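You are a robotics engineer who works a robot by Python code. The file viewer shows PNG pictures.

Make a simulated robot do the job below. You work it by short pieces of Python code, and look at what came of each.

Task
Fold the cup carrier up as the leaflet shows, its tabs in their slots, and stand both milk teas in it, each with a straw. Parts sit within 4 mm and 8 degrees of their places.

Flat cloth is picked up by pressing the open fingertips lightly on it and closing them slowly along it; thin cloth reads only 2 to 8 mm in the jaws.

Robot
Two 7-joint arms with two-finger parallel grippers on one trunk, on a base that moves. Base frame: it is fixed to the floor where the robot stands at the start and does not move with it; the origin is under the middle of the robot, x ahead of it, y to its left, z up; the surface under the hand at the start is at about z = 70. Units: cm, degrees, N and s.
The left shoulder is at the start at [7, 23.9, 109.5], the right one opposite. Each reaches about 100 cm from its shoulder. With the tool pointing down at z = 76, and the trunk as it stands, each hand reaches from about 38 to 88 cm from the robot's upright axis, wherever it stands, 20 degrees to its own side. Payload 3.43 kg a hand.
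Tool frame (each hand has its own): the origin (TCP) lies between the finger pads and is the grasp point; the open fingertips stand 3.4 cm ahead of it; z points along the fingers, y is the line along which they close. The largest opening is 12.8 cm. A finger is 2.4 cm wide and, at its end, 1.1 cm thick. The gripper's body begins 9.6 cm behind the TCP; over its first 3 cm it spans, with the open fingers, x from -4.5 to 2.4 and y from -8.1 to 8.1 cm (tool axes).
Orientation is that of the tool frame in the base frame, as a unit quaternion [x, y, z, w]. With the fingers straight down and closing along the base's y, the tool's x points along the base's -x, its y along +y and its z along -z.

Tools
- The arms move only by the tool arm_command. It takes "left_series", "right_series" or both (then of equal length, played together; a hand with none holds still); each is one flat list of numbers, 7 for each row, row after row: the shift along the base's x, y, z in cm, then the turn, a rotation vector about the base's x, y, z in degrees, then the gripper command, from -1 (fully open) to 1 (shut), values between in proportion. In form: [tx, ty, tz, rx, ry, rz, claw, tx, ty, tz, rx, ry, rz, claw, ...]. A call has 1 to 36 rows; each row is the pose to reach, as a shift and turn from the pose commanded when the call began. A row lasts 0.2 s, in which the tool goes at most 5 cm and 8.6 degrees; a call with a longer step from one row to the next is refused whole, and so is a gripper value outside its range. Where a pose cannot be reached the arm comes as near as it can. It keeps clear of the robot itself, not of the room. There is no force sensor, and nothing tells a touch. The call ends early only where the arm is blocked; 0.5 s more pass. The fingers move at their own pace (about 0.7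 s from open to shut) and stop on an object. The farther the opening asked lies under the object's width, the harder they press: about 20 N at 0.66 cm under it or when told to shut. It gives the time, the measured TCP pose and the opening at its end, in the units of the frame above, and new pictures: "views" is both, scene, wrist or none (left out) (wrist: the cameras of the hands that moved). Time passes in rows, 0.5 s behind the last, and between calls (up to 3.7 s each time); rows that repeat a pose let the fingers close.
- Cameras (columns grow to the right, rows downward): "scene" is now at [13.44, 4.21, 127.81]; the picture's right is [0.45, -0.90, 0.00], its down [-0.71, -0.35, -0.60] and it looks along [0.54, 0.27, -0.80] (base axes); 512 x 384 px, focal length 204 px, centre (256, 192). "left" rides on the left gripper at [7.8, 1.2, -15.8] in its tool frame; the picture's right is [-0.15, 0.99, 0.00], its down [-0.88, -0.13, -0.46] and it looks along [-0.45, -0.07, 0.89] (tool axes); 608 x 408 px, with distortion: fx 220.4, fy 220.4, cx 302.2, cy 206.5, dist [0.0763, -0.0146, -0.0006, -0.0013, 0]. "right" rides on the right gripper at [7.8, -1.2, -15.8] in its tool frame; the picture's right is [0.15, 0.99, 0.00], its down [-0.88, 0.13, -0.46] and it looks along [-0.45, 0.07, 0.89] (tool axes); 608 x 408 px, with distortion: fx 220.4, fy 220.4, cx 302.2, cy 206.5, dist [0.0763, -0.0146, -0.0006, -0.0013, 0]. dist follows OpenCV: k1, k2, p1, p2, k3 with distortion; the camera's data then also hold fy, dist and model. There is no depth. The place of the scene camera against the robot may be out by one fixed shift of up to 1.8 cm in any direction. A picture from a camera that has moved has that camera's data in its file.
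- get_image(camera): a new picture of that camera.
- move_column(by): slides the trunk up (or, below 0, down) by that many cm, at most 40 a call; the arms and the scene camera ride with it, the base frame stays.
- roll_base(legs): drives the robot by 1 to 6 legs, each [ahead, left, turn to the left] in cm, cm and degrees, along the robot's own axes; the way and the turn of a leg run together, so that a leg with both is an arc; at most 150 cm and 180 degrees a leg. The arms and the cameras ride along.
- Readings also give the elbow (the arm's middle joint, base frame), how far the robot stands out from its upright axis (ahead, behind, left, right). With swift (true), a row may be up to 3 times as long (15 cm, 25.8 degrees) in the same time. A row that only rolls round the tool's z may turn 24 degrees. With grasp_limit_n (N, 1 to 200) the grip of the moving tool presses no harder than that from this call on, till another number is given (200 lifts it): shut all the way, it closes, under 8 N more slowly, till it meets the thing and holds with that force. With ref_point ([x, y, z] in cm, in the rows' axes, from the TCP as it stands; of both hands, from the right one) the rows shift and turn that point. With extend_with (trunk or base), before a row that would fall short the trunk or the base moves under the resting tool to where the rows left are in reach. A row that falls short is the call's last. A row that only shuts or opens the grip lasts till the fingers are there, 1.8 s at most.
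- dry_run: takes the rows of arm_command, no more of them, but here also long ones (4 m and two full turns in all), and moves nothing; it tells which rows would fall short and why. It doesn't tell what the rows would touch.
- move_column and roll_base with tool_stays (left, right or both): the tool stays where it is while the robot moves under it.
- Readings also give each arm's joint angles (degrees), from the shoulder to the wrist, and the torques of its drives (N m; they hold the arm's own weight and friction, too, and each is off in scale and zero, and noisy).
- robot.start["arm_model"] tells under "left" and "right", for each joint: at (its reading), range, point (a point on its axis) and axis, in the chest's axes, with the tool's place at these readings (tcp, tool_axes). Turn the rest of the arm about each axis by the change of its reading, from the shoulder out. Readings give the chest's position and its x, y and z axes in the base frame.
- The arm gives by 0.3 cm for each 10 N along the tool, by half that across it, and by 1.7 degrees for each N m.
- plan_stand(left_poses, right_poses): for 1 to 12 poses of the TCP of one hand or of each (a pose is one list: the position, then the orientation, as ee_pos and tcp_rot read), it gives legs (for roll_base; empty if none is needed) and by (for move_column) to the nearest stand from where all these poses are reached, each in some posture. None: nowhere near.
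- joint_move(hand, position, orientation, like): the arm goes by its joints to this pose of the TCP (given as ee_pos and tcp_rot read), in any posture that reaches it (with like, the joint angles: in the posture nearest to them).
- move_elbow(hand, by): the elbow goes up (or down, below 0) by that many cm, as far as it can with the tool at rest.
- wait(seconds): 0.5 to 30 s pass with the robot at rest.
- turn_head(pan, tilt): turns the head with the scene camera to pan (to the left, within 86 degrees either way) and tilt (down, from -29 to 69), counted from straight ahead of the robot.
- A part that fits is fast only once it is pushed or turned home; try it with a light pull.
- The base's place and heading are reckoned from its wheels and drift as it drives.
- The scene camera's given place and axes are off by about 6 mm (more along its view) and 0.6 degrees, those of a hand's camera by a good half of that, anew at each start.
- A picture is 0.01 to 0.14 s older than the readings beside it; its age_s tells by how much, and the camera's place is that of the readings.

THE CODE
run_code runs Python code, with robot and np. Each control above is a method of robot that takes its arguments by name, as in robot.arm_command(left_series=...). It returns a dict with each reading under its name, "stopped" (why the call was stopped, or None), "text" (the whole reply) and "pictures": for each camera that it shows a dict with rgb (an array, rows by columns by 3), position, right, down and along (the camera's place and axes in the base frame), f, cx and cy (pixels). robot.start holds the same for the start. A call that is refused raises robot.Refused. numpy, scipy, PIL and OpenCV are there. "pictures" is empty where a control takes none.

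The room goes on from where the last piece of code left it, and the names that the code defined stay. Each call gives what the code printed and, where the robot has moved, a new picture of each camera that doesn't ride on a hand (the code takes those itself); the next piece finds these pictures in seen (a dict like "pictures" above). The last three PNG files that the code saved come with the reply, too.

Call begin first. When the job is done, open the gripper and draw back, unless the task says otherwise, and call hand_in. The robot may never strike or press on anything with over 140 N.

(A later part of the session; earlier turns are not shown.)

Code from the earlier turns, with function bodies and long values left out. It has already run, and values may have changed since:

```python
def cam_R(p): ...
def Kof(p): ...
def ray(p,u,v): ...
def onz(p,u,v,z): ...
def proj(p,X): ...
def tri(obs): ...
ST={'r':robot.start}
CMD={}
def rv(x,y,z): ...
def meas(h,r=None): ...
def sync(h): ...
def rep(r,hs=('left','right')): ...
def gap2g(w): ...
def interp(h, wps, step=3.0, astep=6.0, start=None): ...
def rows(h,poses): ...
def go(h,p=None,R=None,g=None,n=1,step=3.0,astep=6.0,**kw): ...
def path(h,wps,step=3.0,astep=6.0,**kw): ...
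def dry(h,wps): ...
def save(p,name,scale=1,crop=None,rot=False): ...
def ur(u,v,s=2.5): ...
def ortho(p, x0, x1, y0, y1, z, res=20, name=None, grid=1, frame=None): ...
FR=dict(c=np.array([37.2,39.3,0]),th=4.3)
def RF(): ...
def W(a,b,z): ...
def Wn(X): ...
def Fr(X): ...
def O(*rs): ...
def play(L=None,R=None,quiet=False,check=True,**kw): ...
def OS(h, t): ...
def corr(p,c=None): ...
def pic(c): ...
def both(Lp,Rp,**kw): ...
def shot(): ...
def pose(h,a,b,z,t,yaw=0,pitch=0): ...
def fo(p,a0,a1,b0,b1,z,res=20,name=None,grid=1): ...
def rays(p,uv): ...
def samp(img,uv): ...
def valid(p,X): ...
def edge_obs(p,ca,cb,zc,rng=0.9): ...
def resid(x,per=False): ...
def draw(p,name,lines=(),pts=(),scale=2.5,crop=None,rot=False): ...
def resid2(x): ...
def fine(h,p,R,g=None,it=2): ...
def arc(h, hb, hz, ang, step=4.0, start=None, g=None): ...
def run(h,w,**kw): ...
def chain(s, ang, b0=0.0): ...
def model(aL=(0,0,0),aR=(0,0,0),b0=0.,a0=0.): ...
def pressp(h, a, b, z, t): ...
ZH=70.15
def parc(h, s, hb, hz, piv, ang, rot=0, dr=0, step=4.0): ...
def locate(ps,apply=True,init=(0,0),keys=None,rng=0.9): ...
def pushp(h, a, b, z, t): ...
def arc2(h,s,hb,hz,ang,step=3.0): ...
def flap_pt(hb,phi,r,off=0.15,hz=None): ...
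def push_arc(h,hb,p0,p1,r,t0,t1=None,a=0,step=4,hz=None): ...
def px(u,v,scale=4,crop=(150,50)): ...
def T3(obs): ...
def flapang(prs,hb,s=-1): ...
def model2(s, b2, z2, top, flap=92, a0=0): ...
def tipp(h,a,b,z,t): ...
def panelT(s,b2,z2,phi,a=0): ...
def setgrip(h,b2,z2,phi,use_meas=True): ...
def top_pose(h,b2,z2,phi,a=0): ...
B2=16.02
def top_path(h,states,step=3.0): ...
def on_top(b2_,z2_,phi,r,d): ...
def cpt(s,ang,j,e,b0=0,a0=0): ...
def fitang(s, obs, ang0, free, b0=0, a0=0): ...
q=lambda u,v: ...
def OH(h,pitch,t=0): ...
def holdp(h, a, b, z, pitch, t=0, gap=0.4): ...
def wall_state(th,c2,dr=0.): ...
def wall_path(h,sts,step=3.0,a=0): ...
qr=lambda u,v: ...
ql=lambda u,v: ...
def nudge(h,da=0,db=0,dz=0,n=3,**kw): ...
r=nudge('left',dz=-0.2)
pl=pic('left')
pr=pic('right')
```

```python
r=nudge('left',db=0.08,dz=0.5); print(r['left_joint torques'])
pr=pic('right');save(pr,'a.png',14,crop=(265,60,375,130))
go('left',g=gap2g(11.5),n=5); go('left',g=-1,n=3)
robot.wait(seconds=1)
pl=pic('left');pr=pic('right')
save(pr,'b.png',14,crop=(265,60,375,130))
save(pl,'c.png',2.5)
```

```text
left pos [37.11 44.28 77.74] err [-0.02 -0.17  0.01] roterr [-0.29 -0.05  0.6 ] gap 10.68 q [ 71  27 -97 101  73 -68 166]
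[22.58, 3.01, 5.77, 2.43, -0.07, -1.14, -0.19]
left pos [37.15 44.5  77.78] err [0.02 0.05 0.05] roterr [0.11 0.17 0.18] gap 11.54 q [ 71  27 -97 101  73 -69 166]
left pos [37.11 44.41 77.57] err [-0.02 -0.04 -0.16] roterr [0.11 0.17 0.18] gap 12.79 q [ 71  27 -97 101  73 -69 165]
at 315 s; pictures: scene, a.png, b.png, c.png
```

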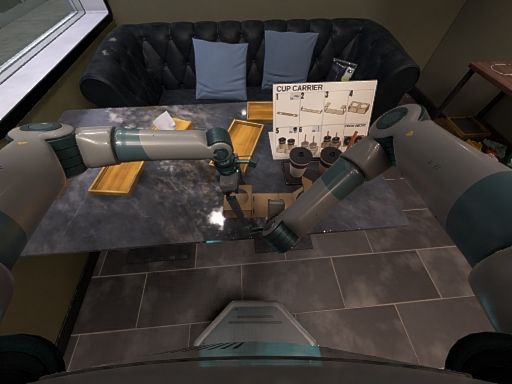

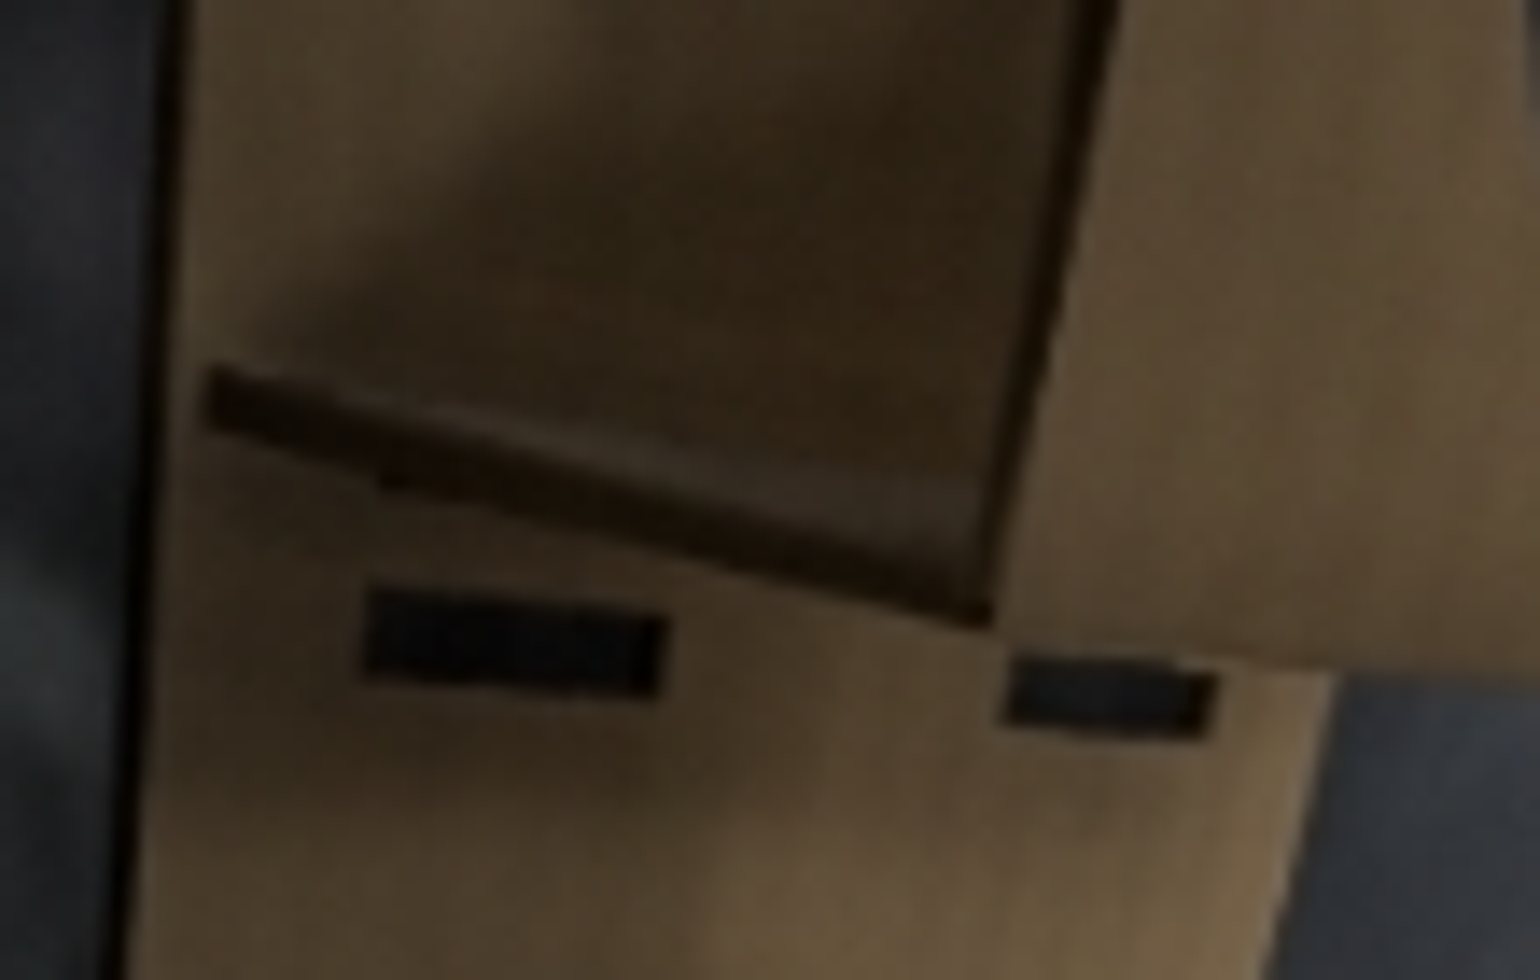

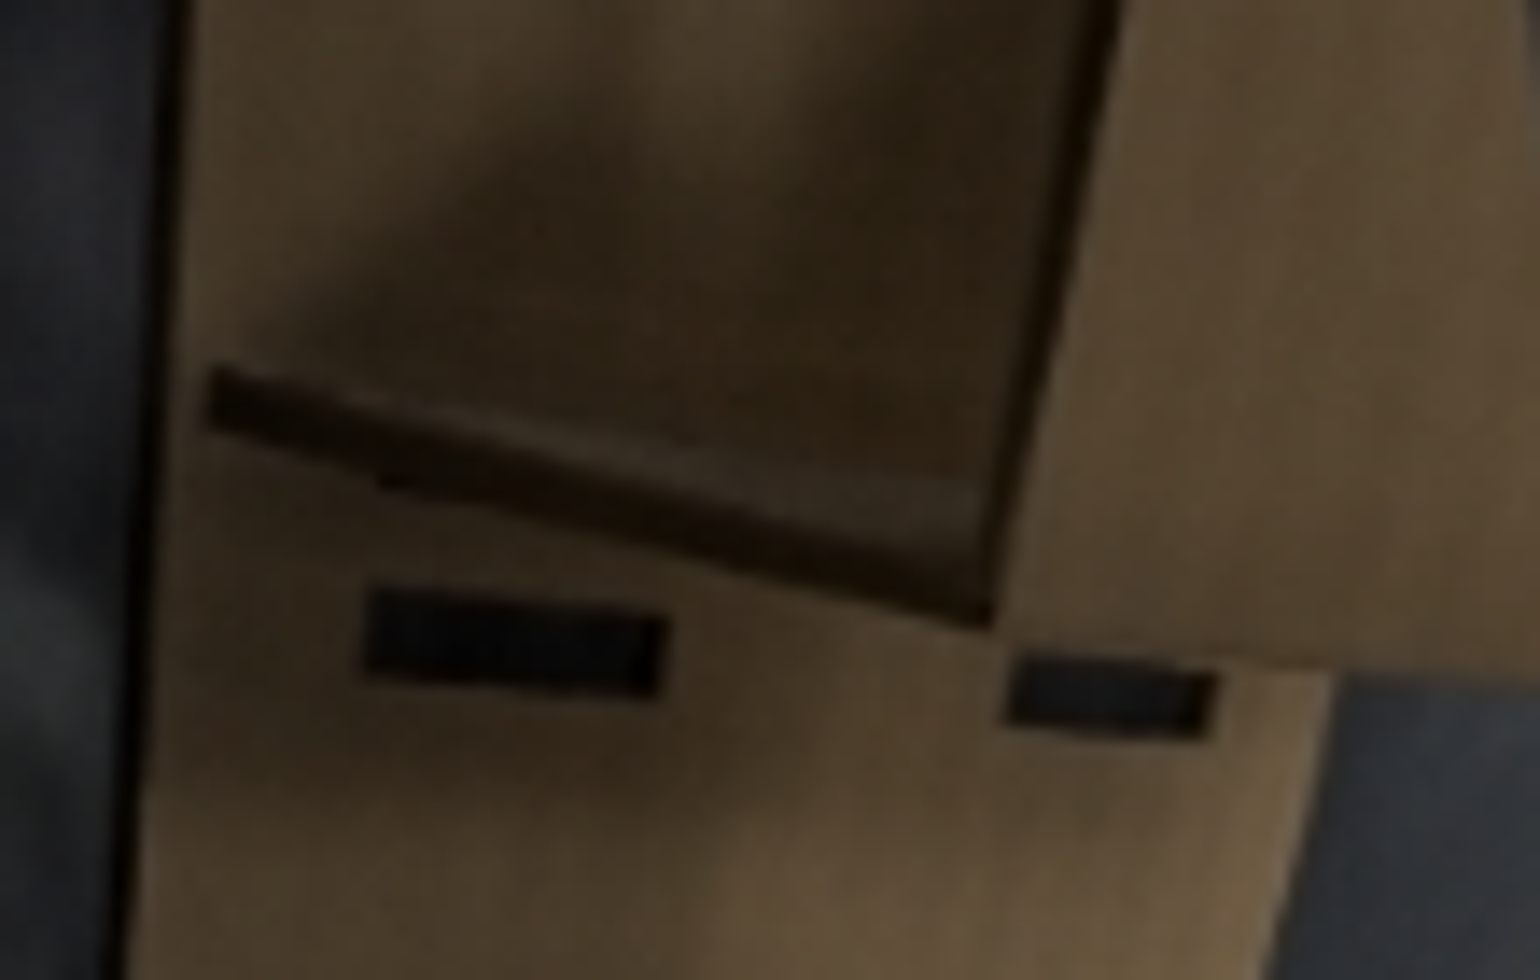

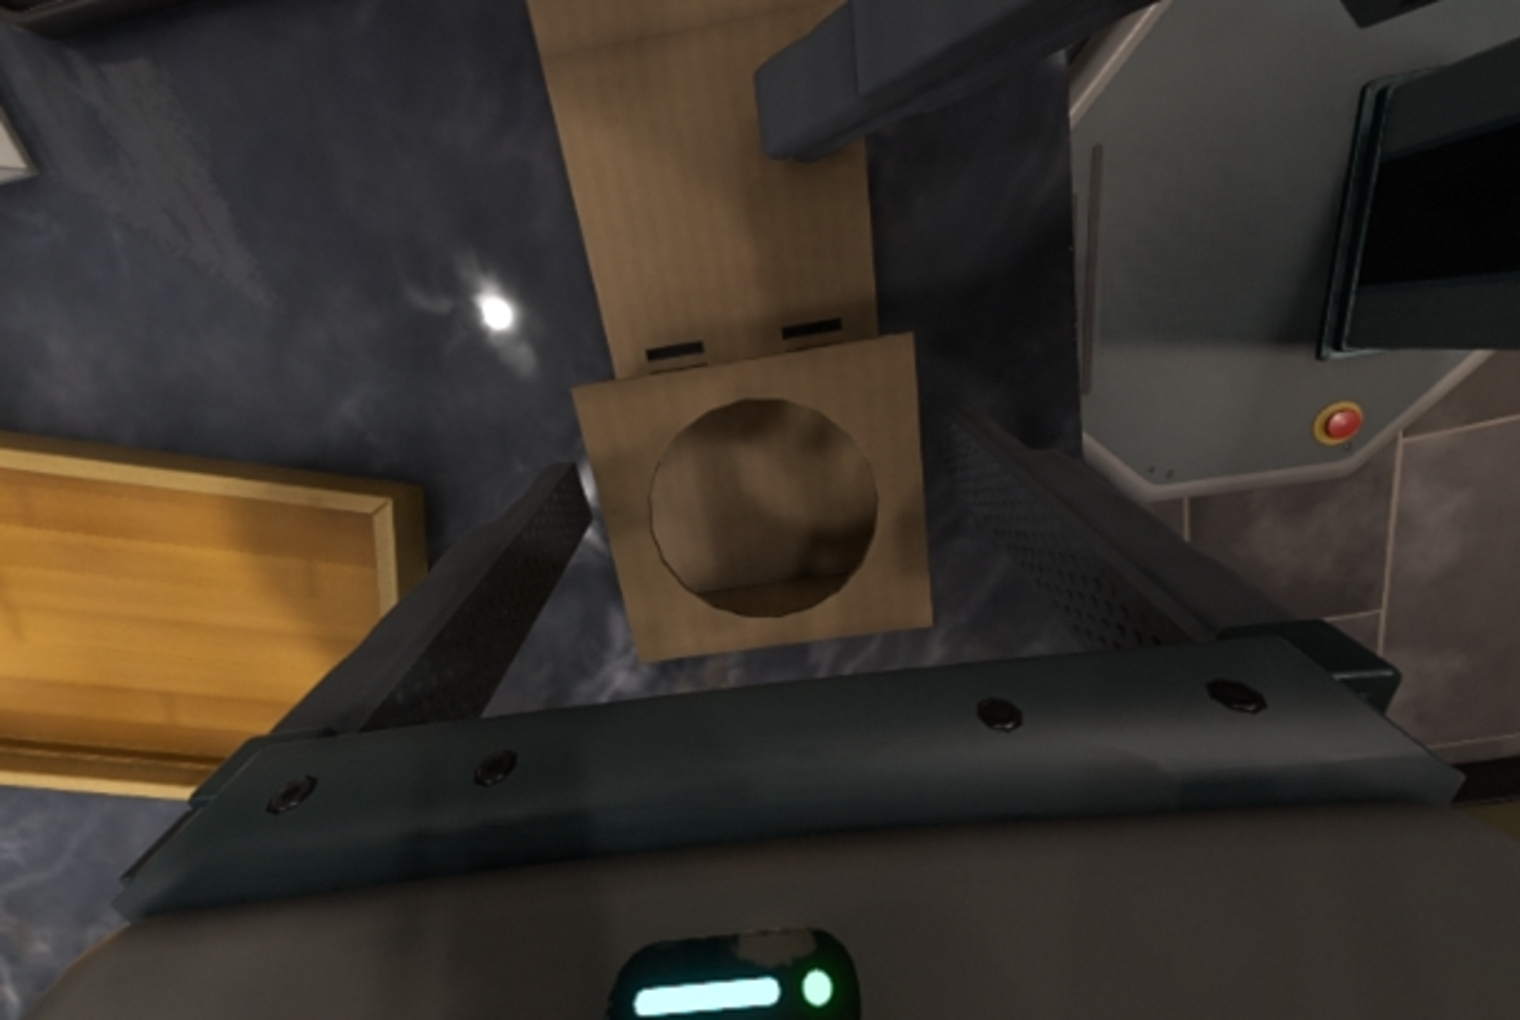

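```python
for uv in ((573,386),(913,333),(641,661),(932,625)): print('top',Fr(onz(pl,*q(*uv),75.87)))
for uv in ((675,351),(812,328)): print('slotR',Fr(onz(pl,*q(*uv),70.3)))
qq=lambda u,v:px(u,v,14,(265,60))
print(T3([(pl,*q(913,333)),(pr,*qq(995,630))]),T3([(pl,*q(812,328)),(pr,*qq(514,642))]))
go('right',*holdp('right',-3.5,-7,70.4,42),n=3,quiet=True)
p=CMD['left']['p']
both([(p+[0,0,9],None,None),(W(0,8,88),OS('left',-10),None)],[(*holdp('right',-5,-7,76,42),None),(*holdp('right',-5,-9,86,35),None)])
```

```text
top [ 5.34  0.45 75.87]
top [-5.27  0.37 75.87]
top [ 5.23 10.42 75.87]
top [-5.38 10.29 75.87]
slotR [ 2.89 -0.22 70.3 ]
slotR [-2.68 -0.31 70.3 ]
(array([-5.28,  0.37, 75.82]), [np.float64(0.0), np.float64(0.0)]) (array([-2.69, -0.3 , 70.25]), [np.float64(0.01), np.float64(0.01)])
left pos [36.92 47.88 87.91] err [ 0.    0.11 -0.09] roterr [0.26 0.05 0.13] gap 12.79 q [ 80  33 -94 109  81 -75 166]
right pos [32.24 30.38 89.42] err [-0.02 -0.01 -0.11] roterr [ 0.18 -0.07  0.2 ] gap 0.58 q [  94   20 -122  138 -141   87   39]
at 318 s; pictures: scene
```

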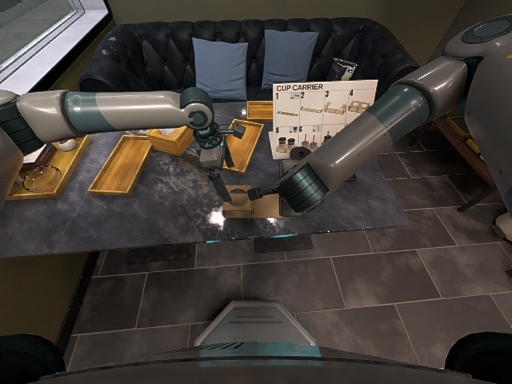

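```python
FR['c']=W(0,0.18,0)
gb,gz=on_top(B2,ZH,50,4.2,1.2)
path('right',[(W(-2,-14,92),OS('right',-10),-1),(W(0,-28,88),OS('right',-50),None),(*tipp('right',0,-gb-9,gz+5.5,-70),None)])
wp=[(*holdp('left',-10,6.5,82,45),gap2g(0.3)),(*holdp('left',-10,6.5,74.5,60),None)]
dry('left',wp+[(*holdp('left',-4.3,6.5,70,60),None)])
path('left',wp)
pl=pic('left');pr=pic('right')
draw(pl,'a.png',model(aL=(90,90,90),aR=(0,50,93)));draw(pr,'b.png',model(aL=(90,90,90),aR=(0,50,93)))
```

```text
right pos [39.6  10.12 80.5 ] err [-0.02  0.07 -0.3 ] roterr [ 0.07 -0.43  0.05] gap 12.78 q [  54   59  -89   78  -19   60 -118]
every row is in reach
left pos [24.77 45.56 77.22] err [ 0.02 -0.01 -0.11] roterr [ 0.27 -0.05  0.46] gap 0.35 q [ 15  28 -79 129 -39 -92 166]
at 326 s; pictures: scene, a.png, b.png
```

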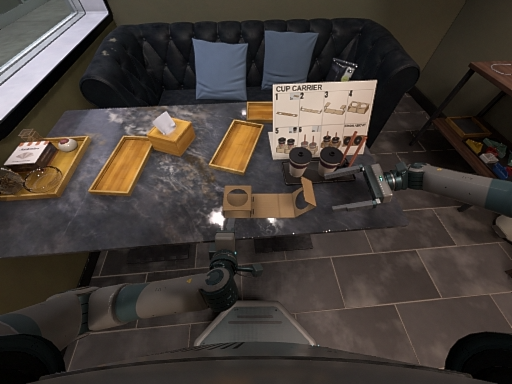

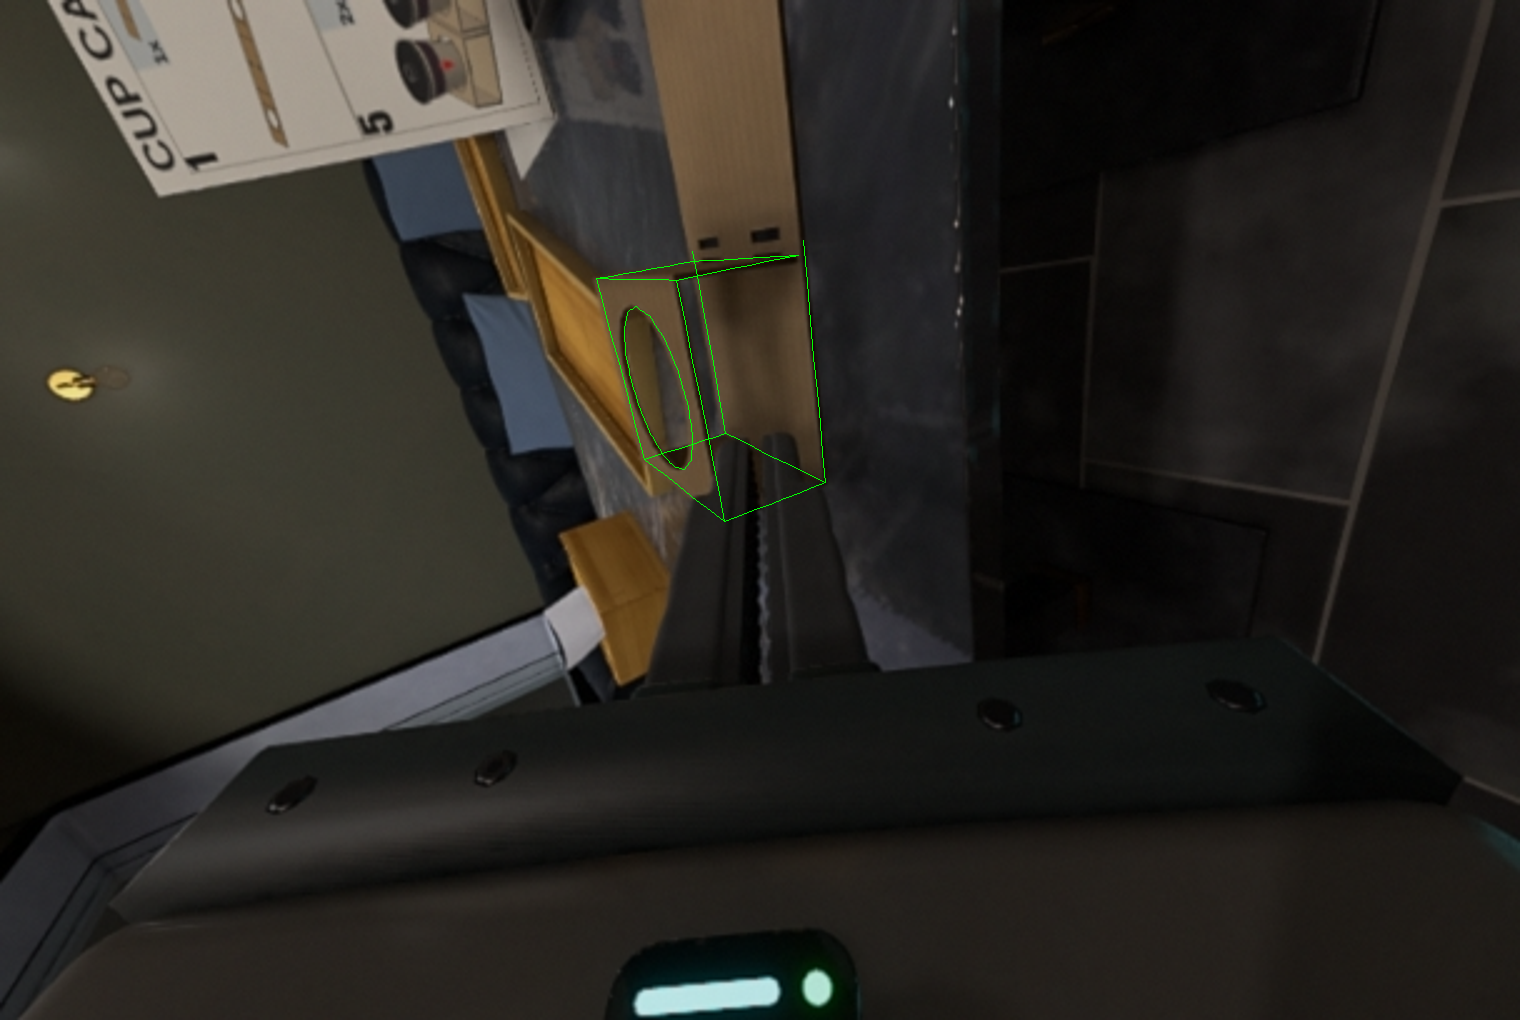

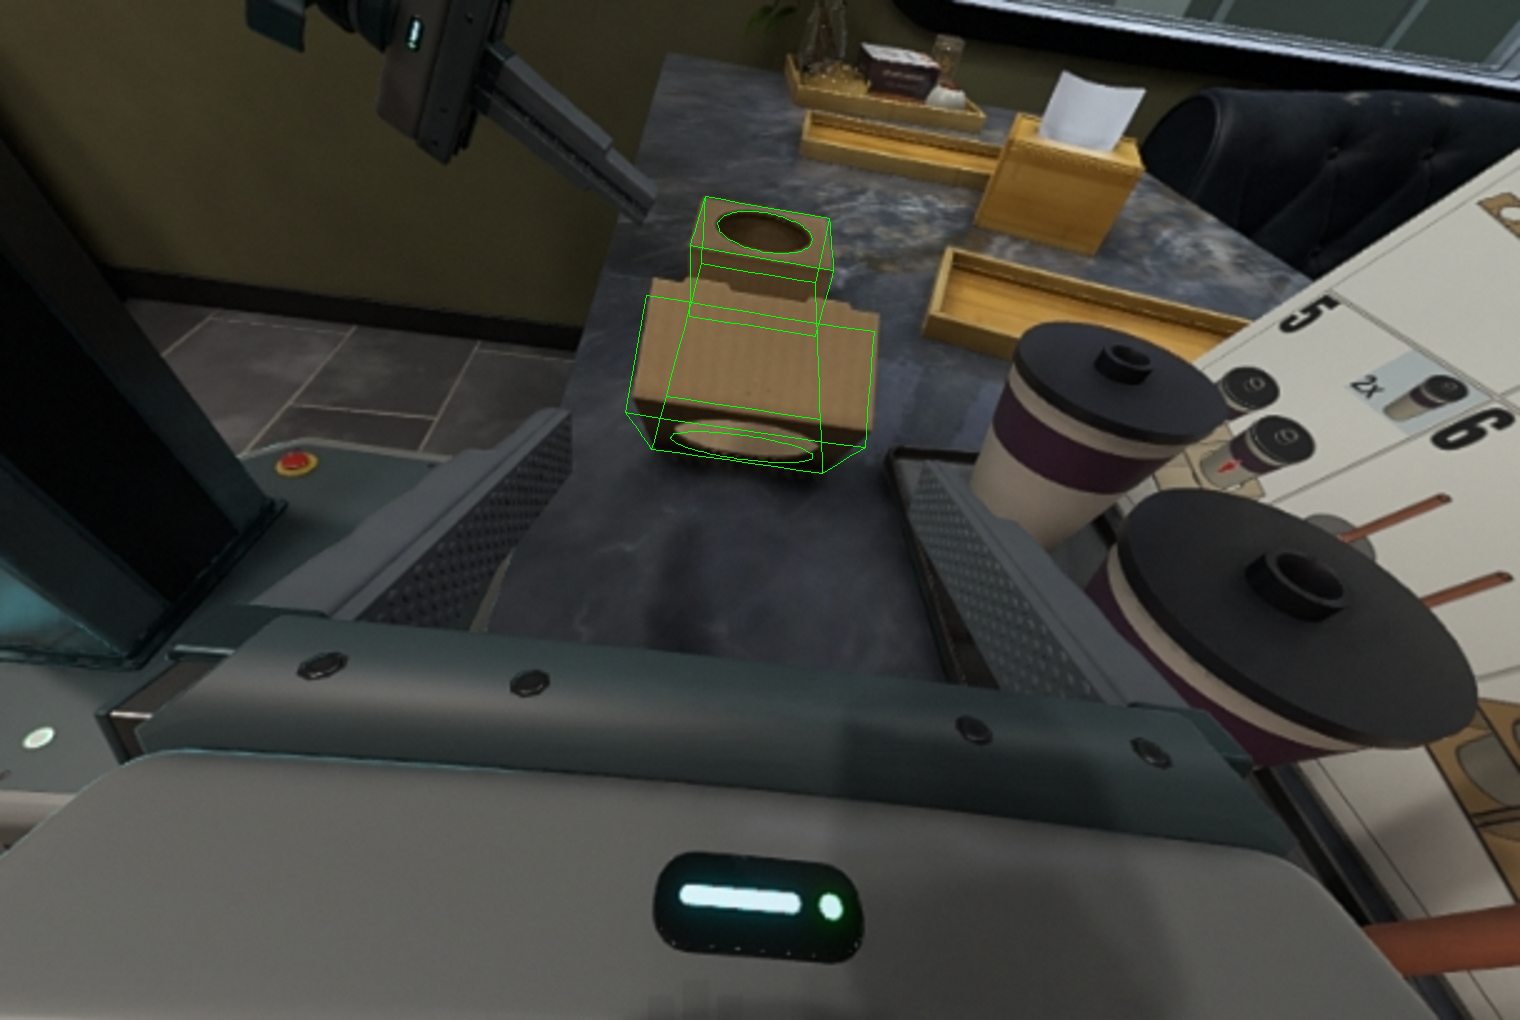

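```python
ang,bb,aa=fitang(-1,[(pr,2,-1,q(634,398)),(pr,2,1,q(872,431)),(pr,3,-1,q(653,279)),(pr,3,1,q(879,314))],(0,54,93),[1,2,'a'])
sync('left')
path('left',[(*holdp('left',-8,6.6,71.2,60,gap=0.3),None),(*holdp('left',-4.4,6.6,70.9,60,gap=0.3),None)],step=1)
gb,gz=on_top(B2,ZH,ang[1],4.2,1.2)
go('right',*tipp('right',0.1,-gb,gz,-70),step=1.5)
fine('right',*tipp('right',0.1,-gb,gz,-70),it=1)
pl=pic('left');pr=pic('right')
draw(pl,'a.png',model(aL=(90,90,90),aR=ang),scale=4,crop=(150,0,460,260));draw(pr,'b.png',model(aL=(90,90,90),aR=ang))
```

```text
fit ([0, np.float64(54.465160230086916), np.float64(88.02624336364593)], 0, np.float64(0.20035109379743374)) res [-0.56 -0.66 -0.29  0.27  0.27 -0.27  0.63  0.68]
left pos [30.13 46.   73.61] err [-0.17 -0.07 -0.07] roterr [-0.17 -0.03 -0.08] gap 0.35 q [  8  24 -63 120 -37 -76 159]
right pos [39.04 19.32 75.52] err [-0.01 -0.03  0.09] roterr [ 0.14 -0.36  0.1 ] gap 12.78 q [  51   50  -90   78  -19   50 -119]
right pos [39.06 19.45 75.14] err [ 0.01  0.1  -0.29] roterr [ 0.23  0.21 -0.  ] gap 12.78 q [  51   50  -90   78  -19   51 -118]
at 331 s; pictures: scene, a.png, b.png
```

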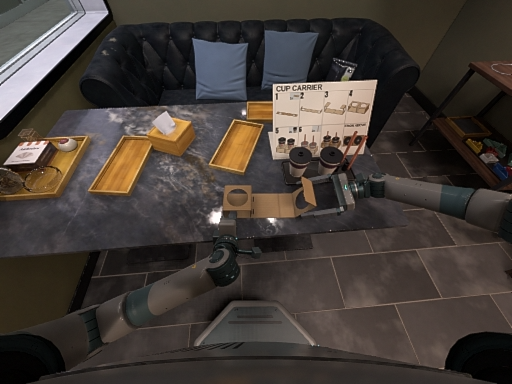

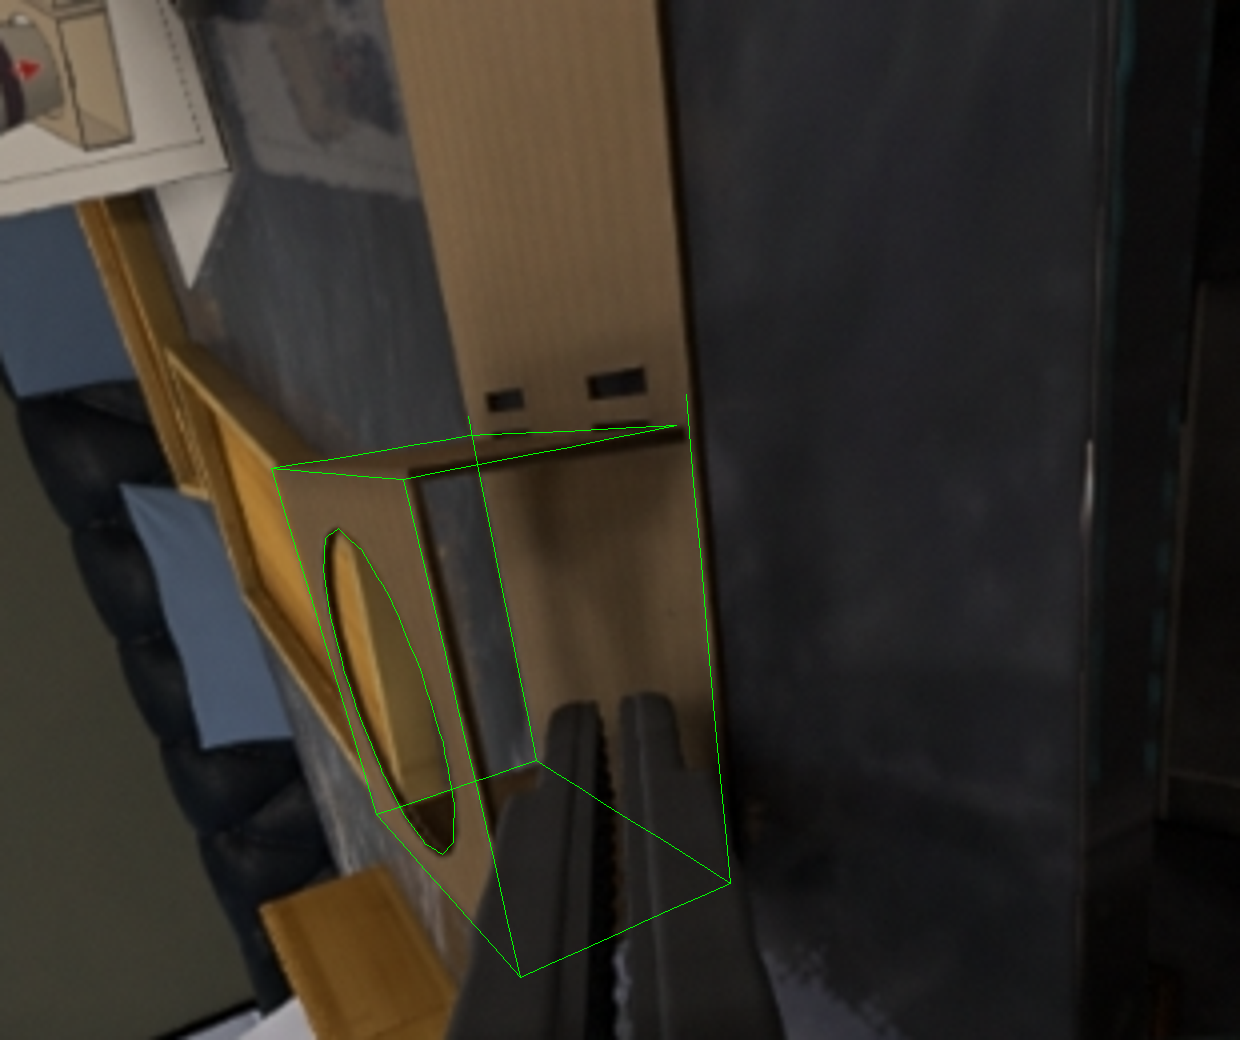

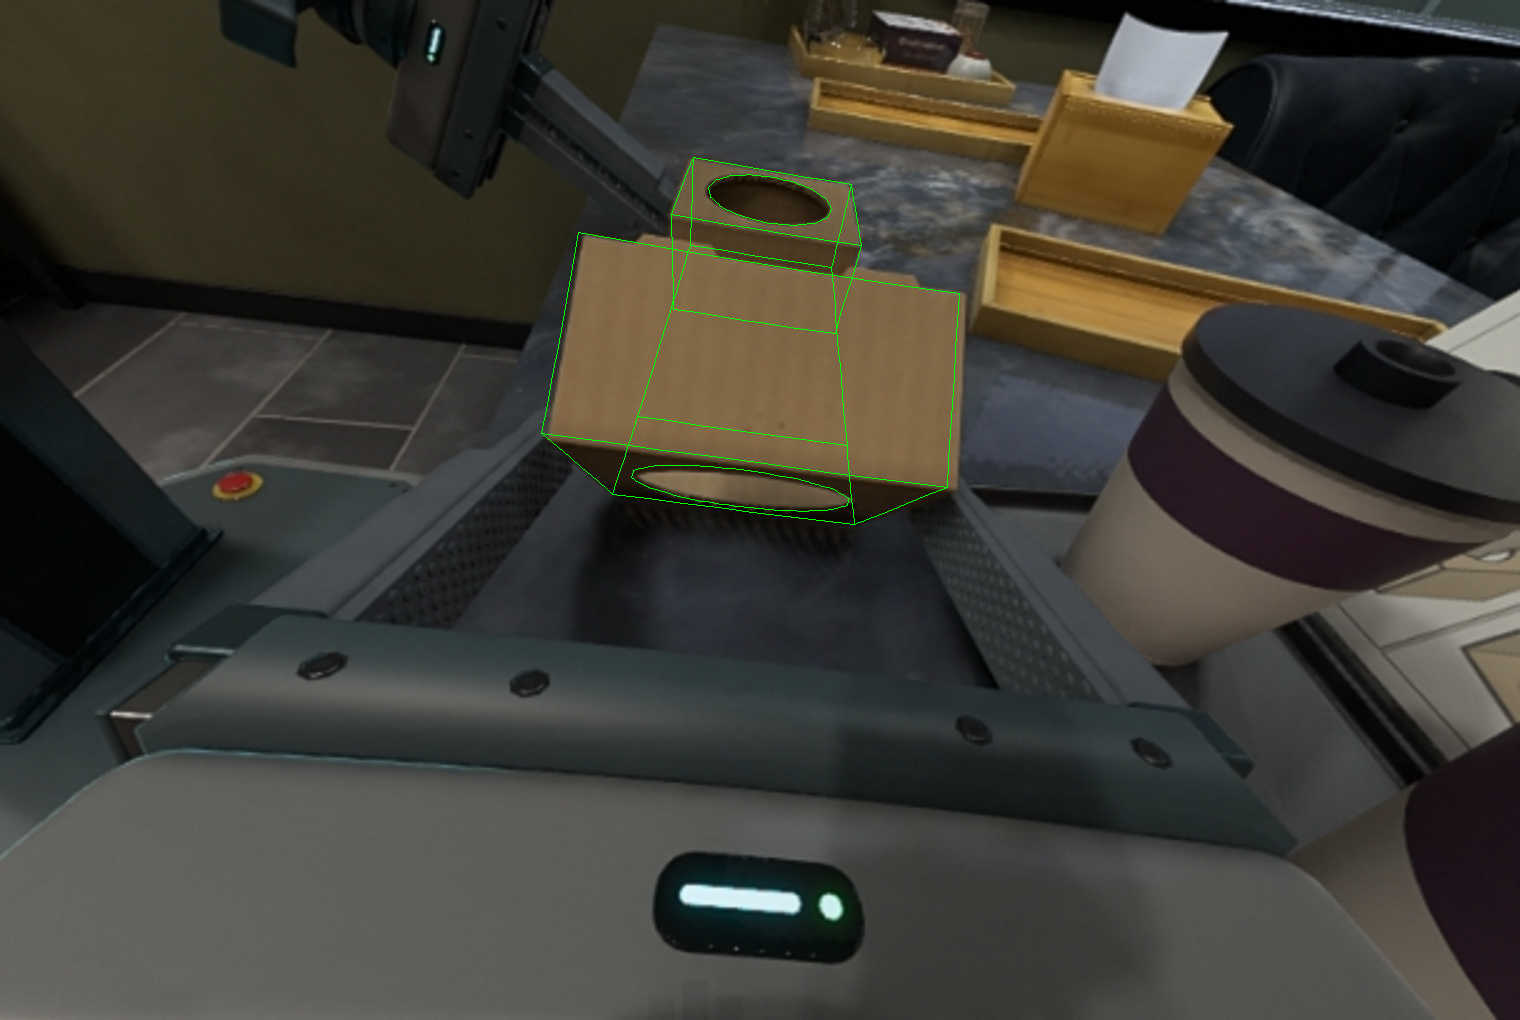

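```python
go('right',g=gap2g(11.3),n=3)
r=go('right',g=gap2g(9.9),n=6,grasp_limit_n=20)
assert r['right_finger_gap']>10.5
sync('right'); setgrip('right',B2,ZH,ang[1])
for z in (70.4,70.0,69.6):
    r=go('left',*holdp('left',-4.3,6.6,z,60,gap=0.3),n=2); print(r['left_joint torques'])
pl0=pic('left')
r=run('right',wall_path('right',[(0,ang[1]),(20,65),(50,62),(72,56),(95,45)])); print(r['right_joint torques'])
pl=pic('left');pr=pic('right')
draw(pl,'a.png',model(aL=(90,90,90),aR=(95,45,89)),scale=4,crop=(100,0,460,260));draw(pr,'b.png',model(aL=(90,90,90),aR=(95,45,89)))
```

```text
right pos [39.09 19.47 75.21] err [ 0.04  0.12 -0.22] roterr [-0.11  0.31 -0.02] gap 11.32 q [  51   50  -91   78  -20   50 -118]
right pos [39.1  19.43 75.26] err [ 0.05  0.08 -0.17] roterr [-0.07  0.4   0.14] gap 10.71 q [  51   50  -90   78  -19   50 -118]
left pos [30.31 46.08 73.32] err [-0.09  0.    0.14] roterr [-0.31 -0.03 -0.16] gap 0.35 q [  5  23 -60 119 -38 -73 157]
[7.85, 0.5, 2.61, 8.15, -1.02, 0.35, 0.05]
left pos [30.38 46.09 73.  ] err [-0.02  0.01  0.22] roterr [-0.26 -0.21 -0.23] gap 0.27 q [  2  22 -56 118 -39 -70 154]
[5.27, 1.49, 1.37, 6.01, -0.06, -0.17, 0.03]
left pos [30.16 46.15 72.93] err [-0.24  0.07  0.55] roterr [-0.17 -0.43 -0.37] gap 0.12 q [  0  20 -53 118 -40 -68 152]
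[2.99, 1.2, 0.68, 2.51, 1.17, -0.49, 0.12]
right pos [38.04 34.74 80.71] err [ 0.04 -0.03  0.05] roterr [-0.42 -0.85  0.39] gap 10.7 q [  95    4 -128   94  -88   68   -2]
[30.22, 0.55, 11.14, -3.11, 0.04, -1.06, 0.01]
at 345 s; pictures: scene, a.png, b.png
```

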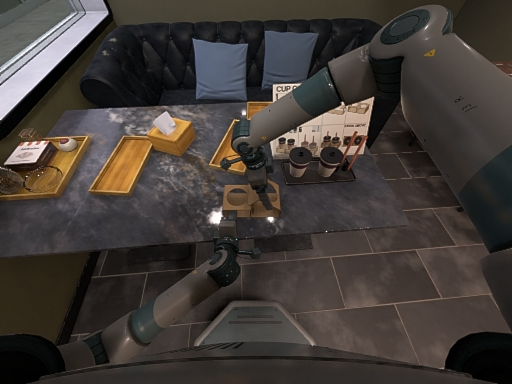

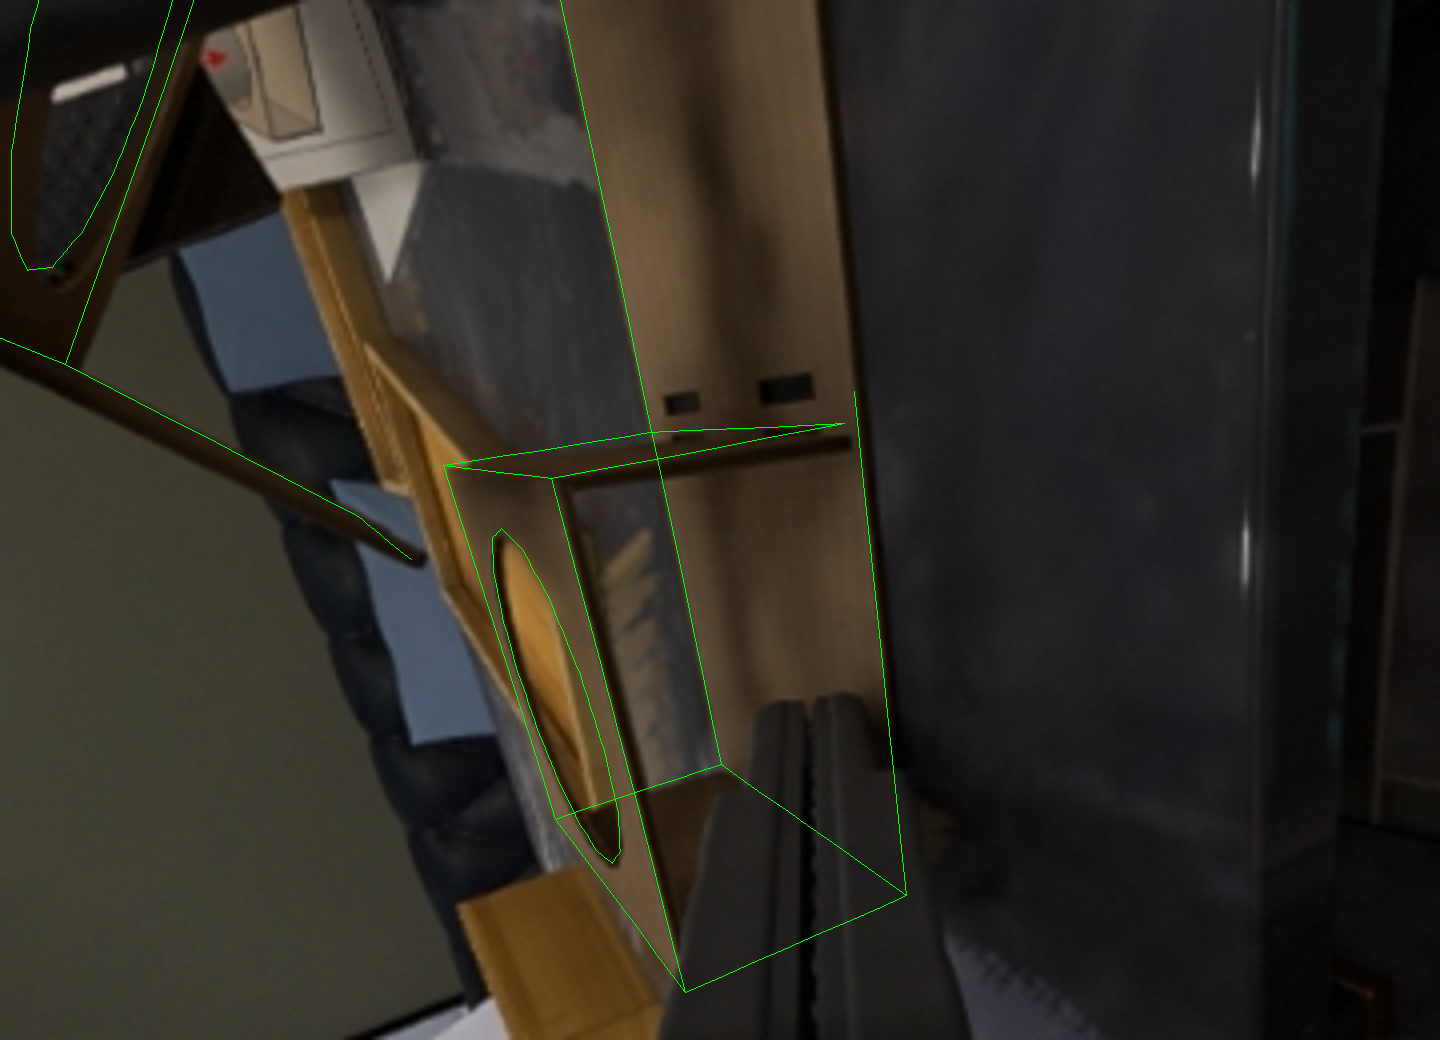

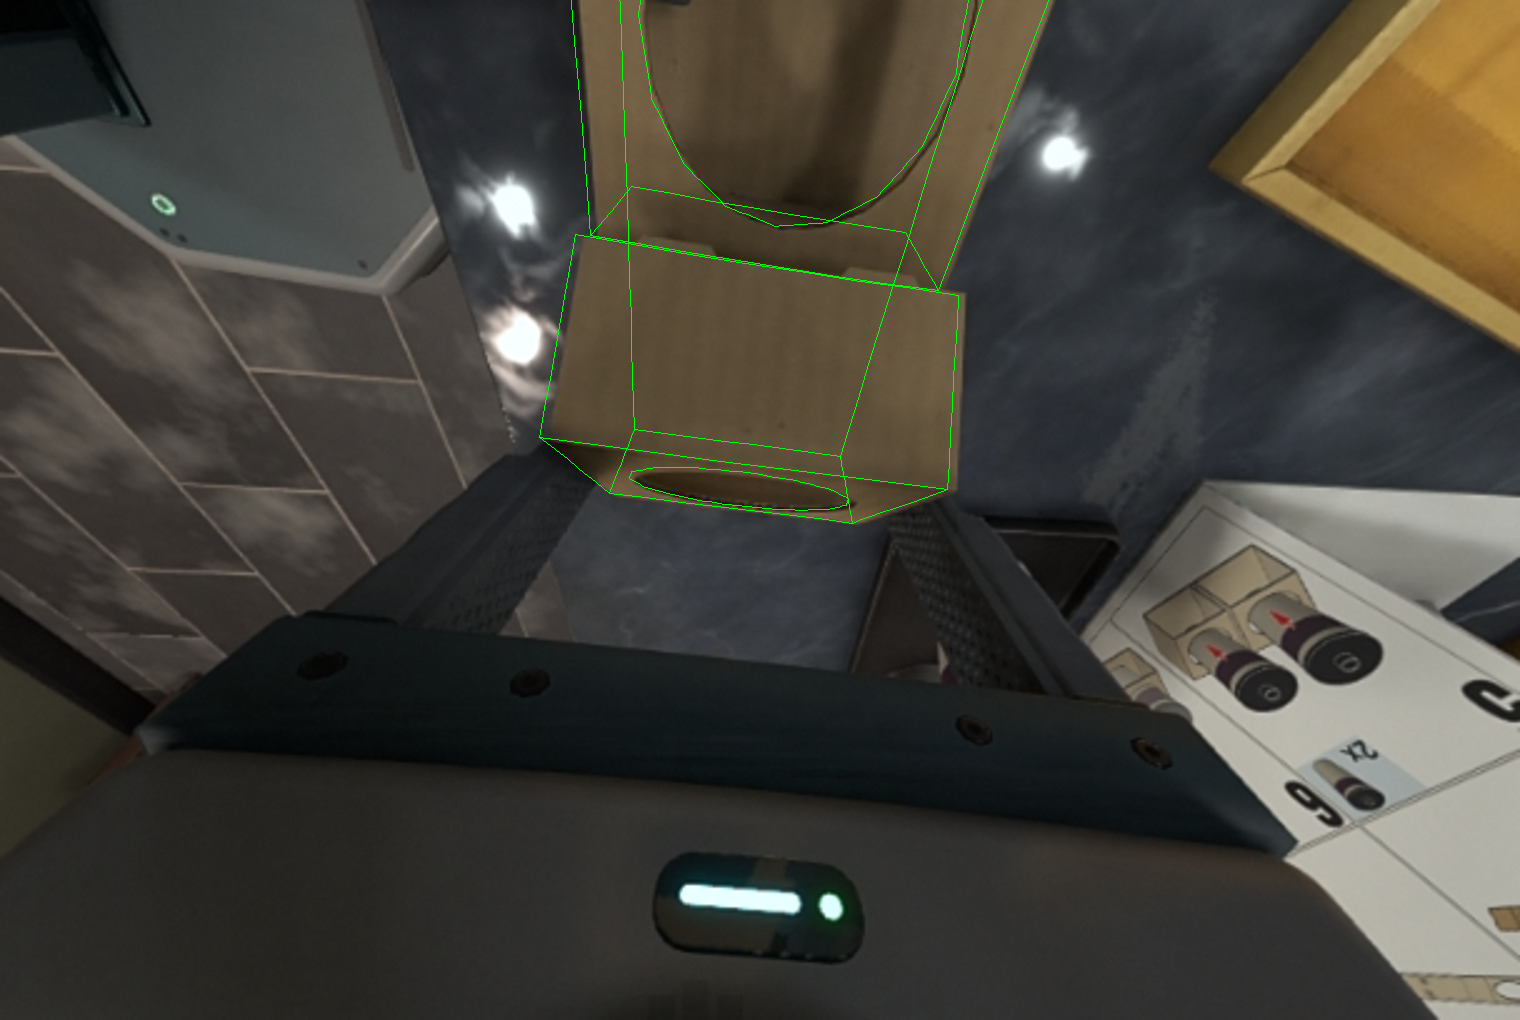

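```python
r=run('right',wall_path('right',[(95,45),(72,52),(52,53)],4))
go('right',g=-1,n=4)
b2s,z2s,ph=wall_state(52,53)
gb,gz=on_top(b2s,z2s,ph,6.3,2.0)
path('right',[(*tipp('right',0.1,-gb-0.5,gz,-50),None),(*tipp('right',0.1,-gb,gz,-80),None)],astep=5)
fine('right',*tipp('right',0.1,-gb,gz,-80),it=1); print(ST['r']['right_elbow'])
pl=pic('left');pr=pic('right')
draw(pl,'a.png',model(aL=(90,90,90),aR=(52,53,89)));draw(pr,'b.png',model(aL=(90,90,90),aR=(52,53,89)))
```

```text
right pos [38.55 27.15 81.29] err [ 0.   -0.02 -0.03] roterr [ 0.08 -0.6  -0.05] gap 10.7 q [  90   35 -122  107  -93   41  -20]
right pos [38.44 27.19 81.33] err [-0.11  0.02  0.01] roterr [ 0.14 -0.04  0.04] gap 12.82 q [  90   35 -122  106  -92   41  -20]
right pos [38.51 26.31 80.71] err [-0.04 -0.03  0.01] roterr [ 0.24  0.11 -0.31] gap 12.82 q [  41   46  -71   84  -27   50 -110]
right pos [38.63 26.32 80.64] err [ 0.08 -0.02 -0.06] roterr [0.   0.15 0.26] gap 12.82 q [  41   46  -72   84  -27   51 -109]
[15.81, -15.31, 99.09]
at 353 s; pictures: scene, a.png, b.png
```

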